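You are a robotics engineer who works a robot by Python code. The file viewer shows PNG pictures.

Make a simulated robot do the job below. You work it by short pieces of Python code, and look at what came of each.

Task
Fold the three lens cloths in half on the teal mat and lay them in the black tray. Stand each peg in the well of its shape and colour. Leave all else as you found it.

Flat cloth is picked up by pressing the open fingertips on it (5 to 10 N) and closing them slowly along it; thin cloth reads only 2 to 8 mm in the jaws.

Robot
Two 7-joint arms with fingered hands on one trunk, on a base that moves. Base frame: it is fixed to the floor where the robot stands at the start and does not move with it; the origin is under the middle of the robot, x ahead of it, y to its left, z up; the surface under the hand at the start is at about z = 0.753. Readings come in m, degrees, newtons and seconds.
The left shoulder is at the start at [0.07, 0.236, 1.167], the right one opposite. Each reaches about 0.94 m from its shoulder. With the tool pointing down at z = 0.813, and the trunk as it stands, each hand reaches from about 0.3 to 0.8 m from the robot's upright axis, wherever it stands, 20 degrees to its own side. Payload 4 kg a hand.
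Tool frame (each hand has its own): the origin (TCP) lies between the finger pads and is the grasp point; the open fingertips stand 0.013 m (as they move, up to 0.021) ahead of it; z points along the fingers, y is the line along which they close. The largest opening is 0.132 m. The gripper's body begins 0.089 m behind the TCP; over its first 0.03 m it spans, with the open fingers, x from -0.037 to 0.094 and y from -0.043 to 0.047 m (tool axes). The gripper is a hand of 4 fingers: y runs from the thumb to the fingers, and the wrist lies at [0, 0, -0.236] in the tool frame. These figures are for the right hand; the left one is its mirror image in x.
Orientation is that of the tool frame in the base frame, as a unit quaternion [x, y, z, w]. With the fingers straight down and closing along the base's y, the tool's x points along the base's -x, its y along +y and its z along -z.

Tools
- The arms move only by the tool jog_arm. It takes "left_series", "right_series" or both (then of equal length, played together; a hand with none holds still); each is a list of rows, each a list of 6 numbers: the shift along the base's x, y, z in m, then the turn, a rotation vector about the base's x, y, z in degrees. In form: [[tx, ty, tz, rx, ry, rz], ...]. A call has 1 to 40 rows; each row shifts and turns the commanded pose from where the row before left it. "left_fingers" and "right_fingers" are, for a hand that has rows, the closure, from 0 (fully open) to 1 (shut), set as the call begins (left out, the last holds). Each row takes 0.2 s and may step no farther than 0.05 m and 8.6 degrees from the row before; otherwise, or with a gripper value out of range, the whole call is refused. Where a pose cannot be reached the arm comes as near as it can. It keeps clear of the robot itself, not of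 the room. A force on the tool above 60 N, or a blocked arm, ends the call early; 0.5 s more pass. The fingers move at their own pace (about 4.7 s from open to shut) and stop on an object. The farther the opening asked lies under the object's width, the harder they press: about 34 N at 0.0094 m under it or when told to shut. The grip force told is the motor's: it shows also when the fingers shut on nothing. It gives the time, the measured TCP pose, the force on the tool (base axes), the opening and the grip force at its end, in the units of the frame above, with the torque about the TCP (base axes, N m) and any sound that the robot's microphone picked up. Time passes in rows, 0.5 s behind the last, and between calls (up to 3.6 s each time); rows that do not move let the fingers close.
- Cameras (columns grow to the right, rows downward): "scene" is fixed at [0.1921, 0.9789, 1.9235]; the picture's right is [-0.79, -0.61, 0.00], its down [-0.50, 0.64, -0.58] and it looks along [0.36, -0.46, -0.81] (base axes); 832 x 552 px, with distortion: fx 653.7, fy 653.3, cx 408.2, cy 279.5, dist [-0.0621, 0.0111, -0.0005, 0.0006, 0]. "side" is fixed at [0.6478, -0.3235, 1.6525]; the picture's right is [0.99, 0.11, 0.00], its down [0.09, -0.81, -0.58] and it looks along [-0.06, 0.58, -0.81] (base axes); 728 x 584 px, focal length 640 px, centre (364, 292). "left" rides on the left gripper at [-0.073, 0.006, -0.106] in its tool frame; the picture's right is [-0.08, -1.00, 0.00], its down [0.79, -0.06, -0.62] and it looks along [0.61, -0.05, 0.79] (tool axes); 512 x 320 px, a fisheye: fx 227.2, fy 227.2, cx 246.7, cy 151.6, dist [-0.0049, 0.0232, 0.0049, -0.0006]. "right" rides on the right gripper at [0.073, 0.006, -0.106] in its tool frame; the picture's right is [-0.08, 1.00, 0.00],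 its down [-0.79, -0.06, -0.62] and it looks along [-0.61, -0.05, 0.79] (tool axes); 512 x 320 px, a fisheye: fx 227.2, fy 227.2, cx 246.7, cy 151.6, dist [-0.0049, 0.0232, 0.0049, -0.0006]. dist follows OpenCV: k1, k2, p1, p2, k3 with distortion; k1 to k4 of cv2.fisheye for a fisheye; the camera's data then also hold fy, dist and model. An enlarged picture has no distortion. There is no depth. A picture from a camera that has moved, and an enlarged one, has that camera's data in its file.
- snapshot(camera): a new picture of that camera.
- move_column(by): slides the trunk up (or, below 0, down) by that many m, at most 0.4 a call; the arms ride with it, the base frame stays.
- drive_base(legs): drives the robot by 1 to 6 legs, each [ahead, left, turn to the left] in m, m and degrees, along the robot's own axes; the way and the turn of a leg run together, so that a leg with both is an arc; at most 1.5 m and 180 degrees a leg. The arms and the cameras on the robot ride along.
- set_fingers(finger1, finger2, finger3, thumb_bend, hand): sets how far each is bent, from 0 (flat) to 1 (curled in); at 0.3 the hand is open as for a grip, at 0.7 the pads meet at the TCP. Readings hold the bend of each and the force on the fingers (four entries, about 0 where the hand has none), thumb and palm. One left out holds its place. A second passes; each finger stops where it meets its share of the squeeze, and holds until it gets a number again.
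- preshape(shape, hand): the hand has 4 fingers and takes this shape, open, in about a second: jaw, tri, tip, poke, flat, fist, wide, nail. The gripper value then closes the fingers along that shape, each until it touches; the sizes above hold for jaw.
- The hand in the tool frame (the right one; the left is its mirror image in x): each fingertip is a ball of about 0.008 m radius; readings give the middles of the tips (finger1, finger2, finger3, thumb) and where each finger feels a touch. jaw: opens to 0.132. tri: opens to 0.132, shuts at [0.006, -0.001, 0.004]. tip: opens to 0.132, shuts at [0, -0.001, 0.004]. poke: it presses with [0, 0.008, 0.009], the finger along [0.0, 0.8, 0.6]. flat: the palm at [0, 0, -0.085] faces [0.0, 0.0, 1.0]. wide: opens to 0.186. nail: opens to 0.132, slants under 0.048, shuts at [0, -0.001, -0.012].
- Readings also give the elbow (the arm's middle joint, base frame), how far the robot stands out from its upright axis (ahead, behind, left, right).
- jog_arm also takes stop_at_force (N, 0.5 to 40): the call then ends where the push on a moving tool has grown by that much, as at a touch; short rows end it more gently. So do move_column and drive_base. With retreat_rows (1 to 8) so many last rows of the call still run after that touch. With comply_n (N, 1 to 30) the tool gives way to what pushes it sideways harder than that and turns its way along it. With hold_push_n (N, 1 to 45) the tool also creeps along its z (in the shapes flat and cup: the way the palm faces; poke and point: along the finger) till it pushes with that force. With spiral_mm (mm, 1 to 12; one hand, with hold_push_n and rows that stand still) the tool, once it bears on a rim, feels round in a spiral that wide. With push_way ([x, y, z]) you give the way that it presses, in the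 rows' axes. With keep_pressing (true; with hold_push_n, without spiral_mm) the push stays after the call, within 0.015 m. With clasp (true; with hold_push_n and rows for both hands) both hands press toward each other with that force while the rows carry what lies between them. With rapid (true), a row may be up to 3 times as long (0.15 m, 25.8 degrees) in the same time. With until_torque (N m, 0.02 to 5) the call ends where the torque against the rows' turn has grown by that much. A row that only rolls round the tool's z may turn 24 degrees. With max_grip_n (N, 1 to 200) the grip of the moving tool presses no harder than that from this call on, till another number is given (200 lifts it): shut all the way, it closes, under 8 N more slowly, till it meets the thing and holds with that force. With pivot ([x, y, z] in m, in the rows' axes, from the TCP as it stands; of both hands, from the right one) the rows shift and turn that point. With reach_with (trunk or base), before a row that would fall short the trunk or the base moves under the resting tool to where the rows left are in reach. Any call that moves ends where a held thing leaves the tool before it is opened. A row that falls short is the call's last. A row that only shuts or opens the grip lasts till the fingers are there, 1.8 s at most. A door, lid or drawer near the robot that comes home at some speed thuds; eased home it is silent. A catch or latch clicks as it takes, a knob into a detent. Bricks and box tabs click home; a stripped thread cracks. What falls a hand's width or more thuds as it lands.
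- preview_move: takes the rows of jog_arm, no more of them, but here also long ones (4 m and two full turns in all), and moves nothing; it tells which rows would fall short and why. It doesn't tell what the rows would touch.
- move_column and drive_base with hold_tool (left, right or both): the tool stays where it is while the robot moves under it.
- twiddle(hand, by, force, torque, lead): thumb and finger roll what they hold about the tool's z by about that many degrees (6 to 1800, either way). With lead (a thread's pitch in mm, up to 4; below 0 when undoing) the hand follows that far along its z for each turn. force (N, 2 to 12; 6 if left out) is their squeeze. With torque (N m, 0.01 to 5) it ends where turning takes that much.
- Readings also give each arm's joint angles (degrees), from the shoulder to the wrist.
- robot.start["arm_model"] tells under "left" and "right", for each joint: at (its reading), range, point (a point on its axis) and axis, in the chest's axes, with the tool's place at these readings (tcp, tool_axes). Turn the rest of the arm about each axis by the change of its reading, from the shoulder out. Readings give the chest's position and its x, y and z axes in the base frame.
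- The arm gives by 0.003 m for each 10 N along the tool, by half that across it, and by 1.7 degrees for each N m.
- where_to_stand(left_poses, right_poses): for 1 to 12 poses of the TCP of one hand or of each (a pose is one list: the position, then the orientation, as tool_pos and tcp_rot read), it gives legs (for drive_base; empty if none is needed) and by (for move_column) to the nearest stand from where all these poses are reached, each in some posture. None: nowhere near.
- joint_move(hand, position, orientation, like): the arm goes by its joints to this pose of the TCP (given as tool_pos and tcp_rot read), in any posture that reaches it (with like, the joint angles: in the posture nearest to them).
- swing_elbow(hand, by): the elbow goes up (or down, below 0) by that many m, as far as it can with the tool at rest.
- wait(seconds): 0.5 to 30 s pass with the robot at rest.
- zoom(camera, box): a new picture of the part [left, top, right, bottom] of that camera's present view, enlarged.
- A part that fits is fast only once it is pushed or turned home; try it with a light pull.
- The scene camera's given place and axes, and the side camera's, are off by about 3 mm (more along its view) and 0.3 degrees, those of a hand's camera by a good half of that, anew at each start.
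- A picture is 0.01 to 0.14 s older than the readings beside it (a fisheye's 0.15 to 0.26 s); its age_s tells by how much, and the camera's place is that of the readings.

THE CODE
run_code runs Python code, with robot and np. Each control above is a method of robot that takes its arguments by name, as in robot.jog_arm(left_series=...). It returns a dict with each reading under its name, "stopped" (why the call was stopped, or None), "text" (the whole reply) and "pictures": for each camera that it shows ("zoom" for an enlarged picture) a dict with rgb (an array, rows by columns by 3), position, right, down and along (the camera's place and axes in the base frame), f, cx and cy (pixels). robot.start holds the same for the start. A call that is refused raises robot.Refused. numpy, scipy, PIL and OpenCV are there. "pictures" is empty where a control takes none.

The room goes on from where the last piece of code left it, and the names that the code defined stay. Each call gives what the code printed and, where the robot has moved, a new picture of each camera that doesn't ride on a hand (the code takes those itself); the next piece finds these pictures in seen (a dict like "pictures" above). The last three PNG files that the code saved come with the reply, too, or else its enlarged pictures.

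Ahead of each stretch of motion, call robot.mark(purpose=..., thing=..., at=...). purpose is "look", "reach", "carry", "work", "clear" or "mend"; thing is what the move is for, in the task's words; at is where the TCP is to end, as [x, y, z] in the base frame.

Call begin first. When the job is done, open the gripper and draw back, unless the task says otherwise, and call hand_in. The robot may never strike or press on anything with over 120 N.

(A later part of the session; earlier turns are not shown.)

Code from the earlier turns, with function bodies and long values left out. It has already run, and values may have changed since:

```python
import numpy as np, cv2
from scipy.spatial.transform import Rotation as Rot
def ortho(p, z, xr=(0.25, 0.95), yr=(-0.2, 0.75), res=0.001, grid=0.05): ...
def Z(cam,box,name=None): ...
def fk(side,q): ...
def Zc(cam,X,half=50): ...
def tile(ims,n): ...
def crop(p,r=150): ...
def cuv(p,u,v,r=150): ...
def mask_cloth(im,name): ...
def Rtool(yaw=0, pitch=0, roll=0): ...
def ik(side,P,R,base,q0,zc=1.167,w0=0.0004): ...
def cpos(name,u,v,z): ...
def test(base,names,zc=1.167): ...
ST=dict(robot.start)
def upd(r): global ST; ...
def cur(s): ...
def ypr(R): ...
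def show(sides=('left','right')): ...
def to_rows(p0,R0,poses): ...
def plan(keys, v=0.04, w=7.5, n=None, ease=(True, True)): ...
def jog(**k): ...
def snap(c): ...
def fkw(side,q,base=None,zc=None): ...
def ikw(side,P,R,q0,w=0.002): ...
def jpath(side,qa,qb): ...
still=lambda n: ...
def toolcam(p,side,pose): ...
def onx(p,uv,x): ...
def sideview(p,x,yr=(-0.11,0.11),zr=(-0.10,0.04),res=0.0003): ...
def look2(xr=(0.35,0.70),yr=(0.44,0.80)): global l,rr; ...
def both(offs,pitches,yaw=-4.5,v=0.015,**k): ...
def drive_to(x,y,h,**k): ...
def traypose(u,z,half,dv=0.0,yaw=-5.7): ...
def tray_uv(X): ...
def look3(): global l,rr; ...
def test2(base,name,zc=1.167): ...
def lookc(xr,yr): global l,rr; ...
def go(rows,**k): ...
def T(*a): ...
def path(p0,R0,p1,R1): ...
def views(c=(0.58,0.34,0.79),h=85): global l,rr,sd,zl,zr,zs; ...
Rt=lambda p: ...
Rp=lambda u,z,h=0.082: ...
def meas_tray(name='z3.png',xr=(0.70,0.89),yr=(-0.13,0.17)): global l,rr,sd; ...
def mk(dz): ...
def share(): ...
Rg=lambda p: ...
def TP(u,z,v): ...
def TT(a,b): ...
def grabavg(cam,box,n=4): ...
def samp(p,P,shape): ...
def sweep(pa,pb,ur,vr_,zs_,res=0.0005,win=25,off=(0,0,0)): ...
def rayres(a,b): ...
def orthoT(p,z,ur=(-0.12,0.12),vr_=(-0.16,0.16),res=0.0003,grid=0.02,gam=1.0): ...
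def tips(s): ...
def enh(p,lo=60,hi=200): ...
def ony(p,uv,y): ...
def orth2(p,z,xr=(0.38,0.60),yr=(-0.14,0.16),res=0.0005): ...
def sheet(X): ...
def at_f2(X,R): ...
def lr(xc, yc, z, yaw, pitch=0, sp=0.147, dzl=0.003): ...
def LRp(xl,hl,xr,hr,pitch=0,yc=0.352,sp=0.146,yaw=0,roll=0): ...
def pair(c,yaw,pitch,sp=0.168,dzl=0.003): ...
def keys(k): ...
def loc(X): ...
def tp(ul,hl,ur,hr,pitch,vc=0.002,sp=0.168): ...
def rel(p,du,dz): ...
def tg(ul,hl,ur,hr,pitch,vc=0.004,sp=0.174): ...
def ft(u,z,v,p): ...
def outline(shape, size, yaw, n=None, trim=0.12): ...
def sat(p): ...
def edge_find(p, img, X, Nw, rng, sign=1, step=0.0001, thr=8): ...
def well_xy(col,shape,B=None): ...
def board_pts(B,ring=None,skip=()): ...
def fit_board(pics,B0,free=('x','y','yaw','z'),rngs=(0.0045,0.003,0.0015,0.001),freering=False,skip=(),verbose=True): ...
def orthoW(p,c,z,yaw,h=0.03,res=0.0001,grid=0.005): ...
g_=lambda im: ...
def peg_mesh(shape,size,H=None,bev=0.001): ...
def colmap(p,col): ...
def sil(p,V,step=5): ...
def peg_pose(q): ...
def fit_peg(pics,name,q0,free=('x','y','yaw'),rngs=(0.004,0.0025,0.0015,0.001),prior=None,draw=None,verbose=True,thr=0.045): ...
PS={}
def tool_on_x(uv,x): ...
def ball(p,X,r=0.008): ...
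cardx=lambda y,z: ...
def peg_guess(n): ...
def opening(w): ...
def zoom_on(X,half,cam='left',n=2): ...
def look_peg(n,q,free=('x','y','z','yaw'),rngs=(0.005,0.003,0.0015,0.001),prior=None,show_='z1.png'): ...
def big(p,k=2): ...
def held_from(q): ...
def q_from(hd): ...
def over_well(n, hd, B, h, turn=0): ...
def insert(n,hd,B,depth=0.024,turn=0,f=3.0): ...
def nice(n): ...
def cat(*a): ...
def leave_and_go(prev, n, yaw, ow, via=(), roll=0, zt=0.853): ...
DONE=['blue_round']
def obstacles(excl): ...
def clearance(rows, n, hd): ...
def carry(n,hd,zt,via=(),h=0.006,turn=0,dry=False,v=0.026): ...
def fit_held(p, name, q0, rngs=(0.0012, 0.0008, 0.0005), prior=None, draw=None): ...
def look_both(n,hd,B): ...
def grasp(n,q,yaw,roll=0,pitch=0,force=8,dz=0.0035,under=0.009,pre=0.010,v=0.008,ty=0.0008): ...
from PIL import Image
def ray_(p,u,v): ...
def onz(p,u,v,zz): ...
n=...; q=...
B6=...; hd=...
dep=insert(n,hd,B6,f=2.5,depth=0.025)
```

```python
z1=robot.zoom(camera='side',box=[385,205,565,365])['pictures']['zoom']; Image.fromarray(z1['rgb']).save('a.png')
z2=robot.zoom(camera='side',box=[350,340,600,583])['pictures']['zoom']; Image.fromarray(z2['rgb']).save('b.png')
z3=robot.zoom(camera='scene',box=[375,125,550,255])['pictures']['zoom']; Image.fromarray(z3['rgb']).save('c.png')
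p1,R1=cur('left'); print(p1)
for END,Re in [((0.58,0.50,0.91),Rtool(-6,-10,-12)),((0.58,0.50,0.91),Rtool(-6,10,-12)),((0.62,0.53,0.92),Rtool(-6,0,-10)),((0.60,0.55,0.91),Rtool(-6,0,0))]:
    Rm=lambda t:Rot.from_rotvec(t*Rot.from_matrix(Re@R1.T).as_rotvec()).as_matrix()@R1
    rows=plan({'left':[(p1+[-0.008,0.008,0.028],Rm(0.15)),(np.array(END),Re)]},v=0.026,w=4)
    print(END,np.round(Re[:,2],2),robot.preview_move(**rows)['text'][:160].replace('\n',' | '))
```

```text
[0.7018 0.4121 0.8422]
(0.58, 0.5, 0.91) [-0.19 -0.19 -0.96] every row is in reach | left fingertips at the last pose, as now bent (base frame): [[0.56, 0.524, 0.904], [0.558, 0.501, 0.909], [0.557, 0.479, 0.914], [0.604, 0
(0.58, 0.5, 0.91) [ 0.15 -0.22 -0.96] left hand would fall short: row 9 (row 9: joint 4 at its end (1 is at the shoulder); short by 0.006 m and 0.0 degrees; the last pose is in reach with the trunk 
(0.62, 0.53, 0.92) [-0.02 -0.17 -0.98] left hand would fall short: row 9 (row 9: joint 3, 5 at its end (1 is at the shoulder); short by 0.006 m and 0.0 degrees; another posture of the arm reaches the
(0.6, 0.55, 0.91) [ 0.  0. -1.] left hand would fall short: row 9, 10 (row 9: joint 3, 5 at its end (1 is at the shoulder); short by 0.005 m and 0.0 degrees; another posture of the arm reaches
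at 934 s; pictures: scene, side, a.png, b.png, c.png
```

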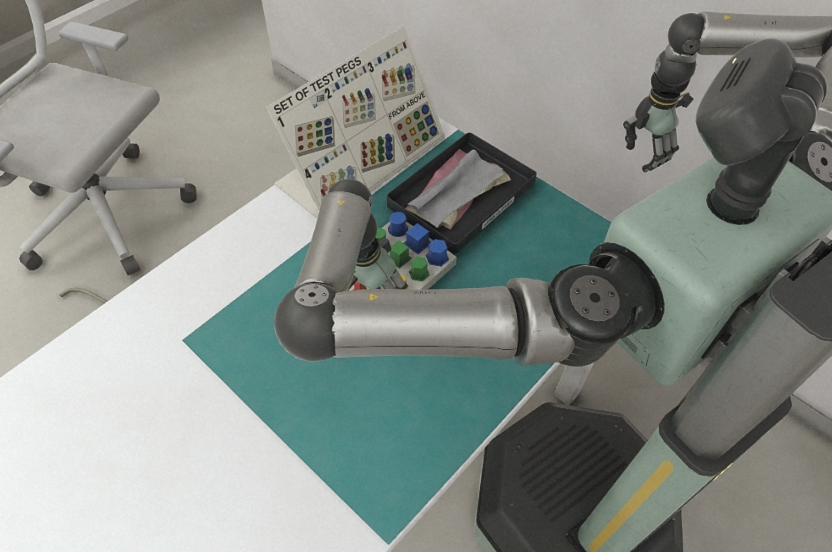

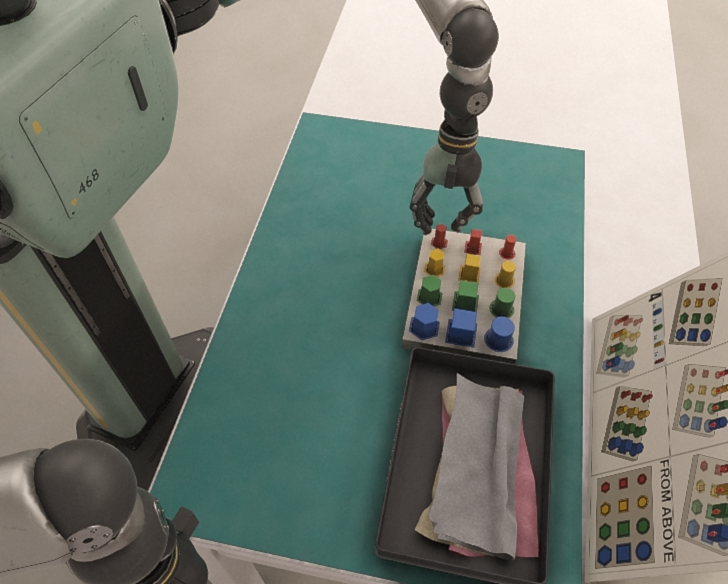

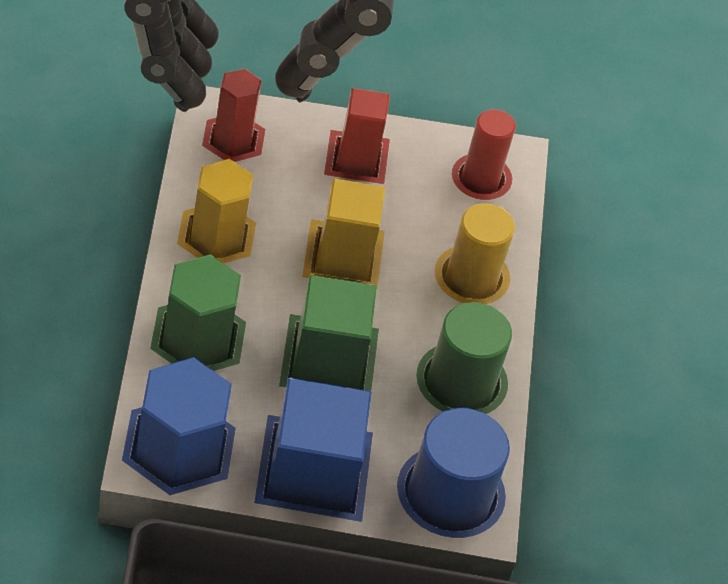

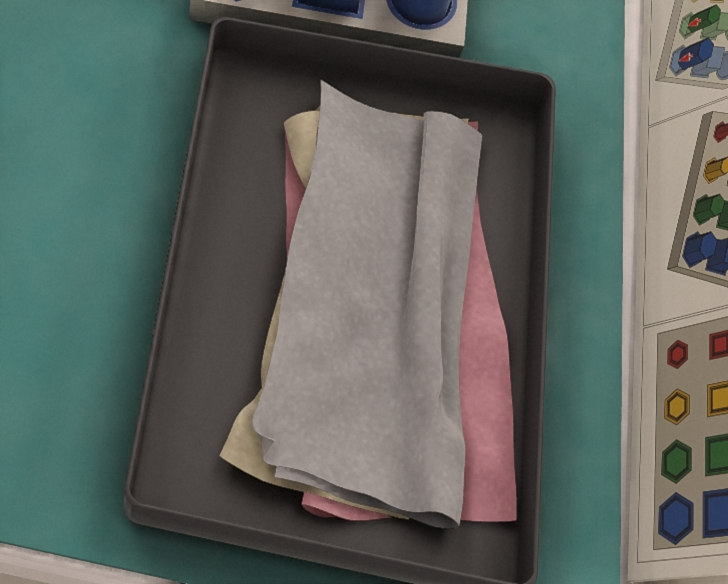

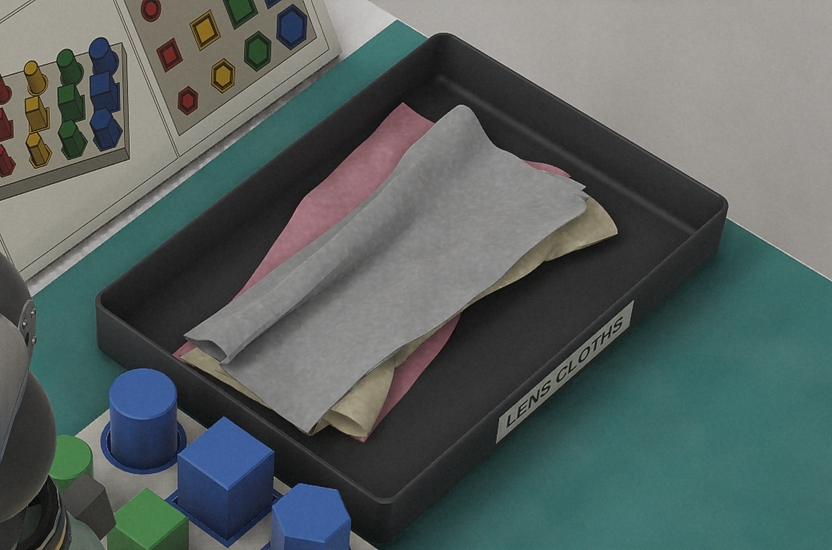

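```python
END=np.array((0.58,0.50,0.91)); Re=Rtool(-6,-10,-12); p1,R1=cur('left')
Rm=lambda t:Rot.from_rotvec(t*Rot.from_matrix(Re@R1.T).as_rotvec()).as_matrix()@R1
robot.mark(purpose='clear',thing=nice('red_hex'),at=END.tolist())
r=go(plan({'left':[(p1+[-0.008,0.008,0.028],Rm(0.15)),(END,Re)]},v=0.022,w=4),left_fingers=opening(0.085)); show(['left','right'])
# peg heights and places from the side camera
z1=robot.zoom(camera='side',box=[385,205,565,365])['pictures']['zoom']; Image.fromarray(z1['rgb']).save('a.png')
z3=robot.zoom(camera='scene',box=[305,195,475,340])['pictures']['zoom']; Image.fromarray(z3['rgb']).save('c.png')
s0=robot.start['pictures']
Image.fromarray(np.vstack([np.hstack([s0['scene']['rgb'],robot.snapshot(camera='scene')['pictures']['scene']['rgb']]),
   np.pad(np.hstack([s0['side']['rgb'],robot.snapshot(camera='side')['pictures']['side']['rgb']]),((0,0),(0,208),(0,0)))])).save('d.png')
```

```text
t 936.6 stopped None base [0.1531, 0.269, -17.8] chest [0.1592, 0.2701, 1.1991]
  left [0.5812 0.4996 0.911 ] ypr [ -5.8 -10.  -12.3] F [0.0, 0.1, 0.2] gap 0.0829 grip 0.0 ff [0.0, 0.0, 0.0, 0.0, 0.2, 0.0] q [127.1, 84.1, -125.6, 129.5, -83.6, 18.5, -31.9]
  right [ 0.4404 -0.2091  0.8996] ypr [-17.9  -0.2  -0.3] F [-0.7, -0.1, 0.2] gap 0.0522 grip 0.1 ff [0.0, 0.0, 0.0, 0.0, 0.0, 0.0] q [119.9, 70.1, -122.9, 122.3, -81.2, 5.7, -39.9]
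at 937 s; pictures: scene, side, a.png, c.png, d.png
```

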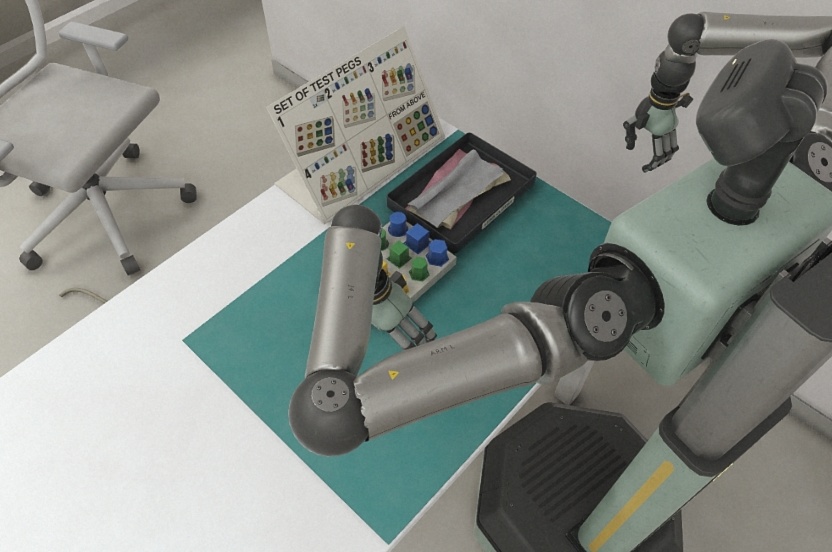

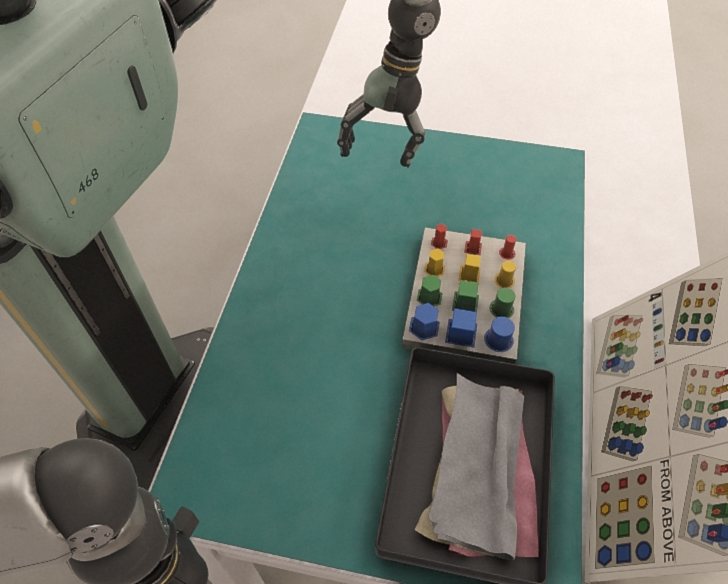

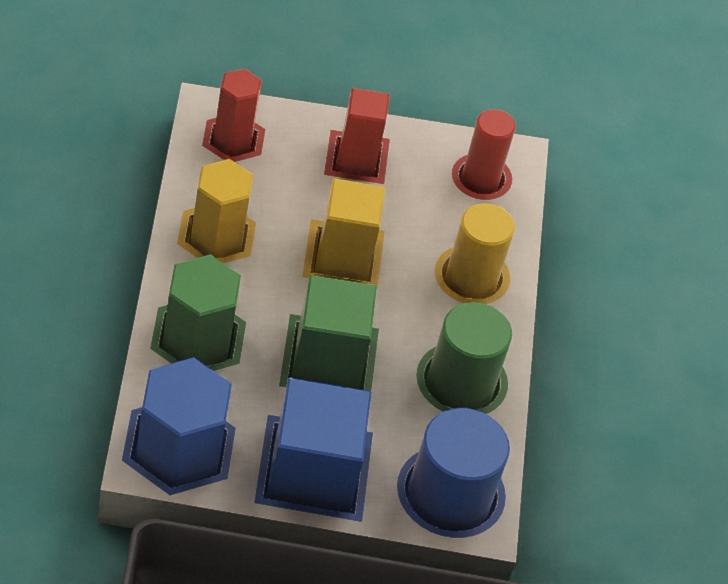

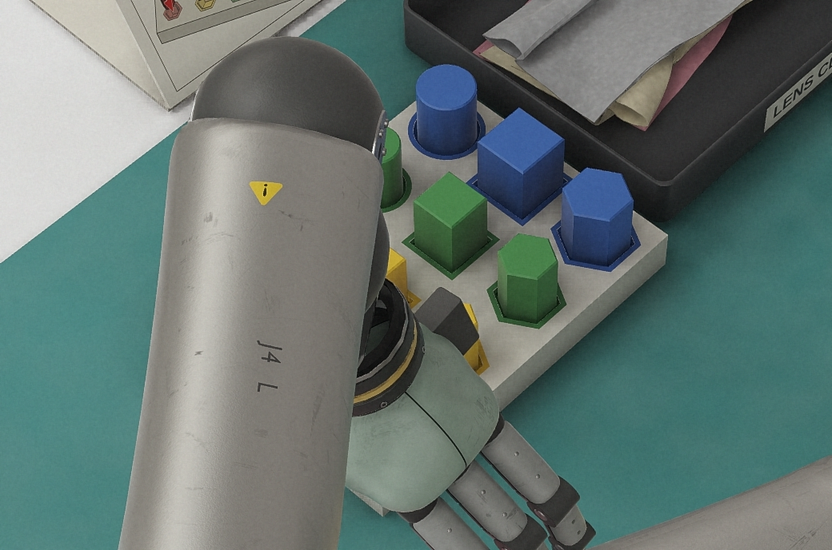

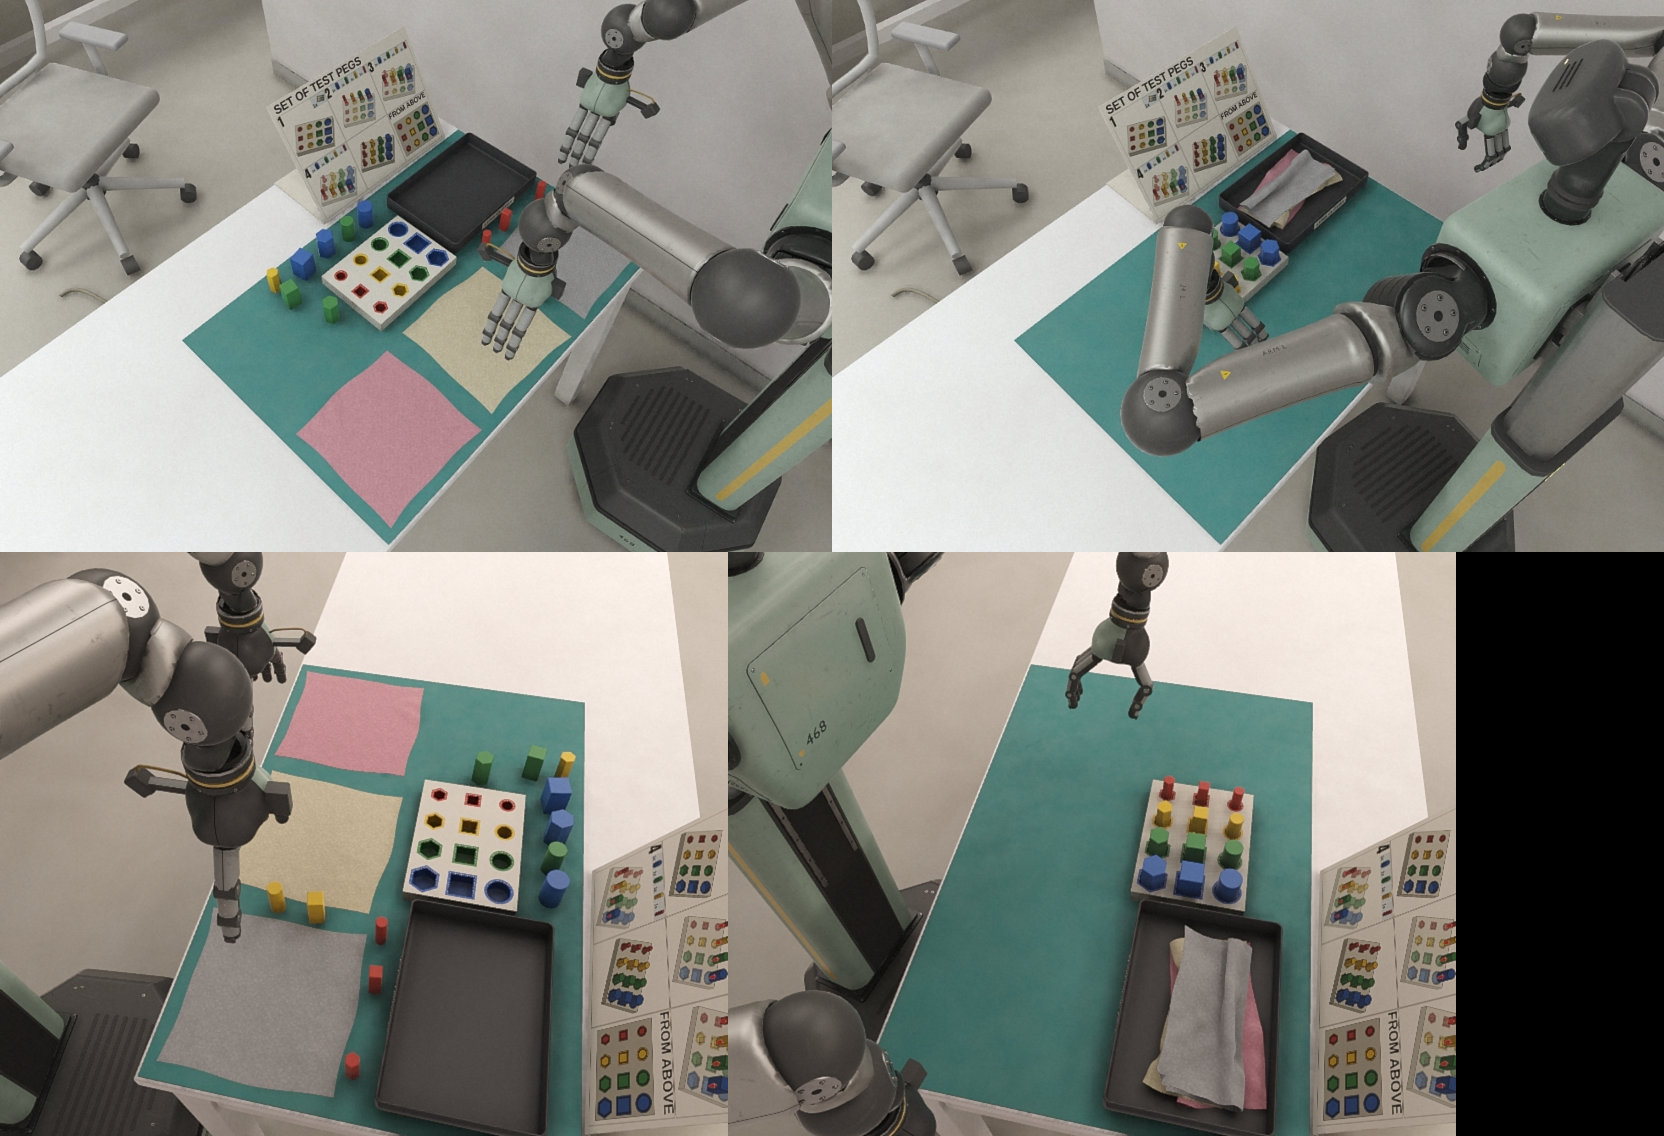

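Request:
hand_in()

```text
Handed in.
```

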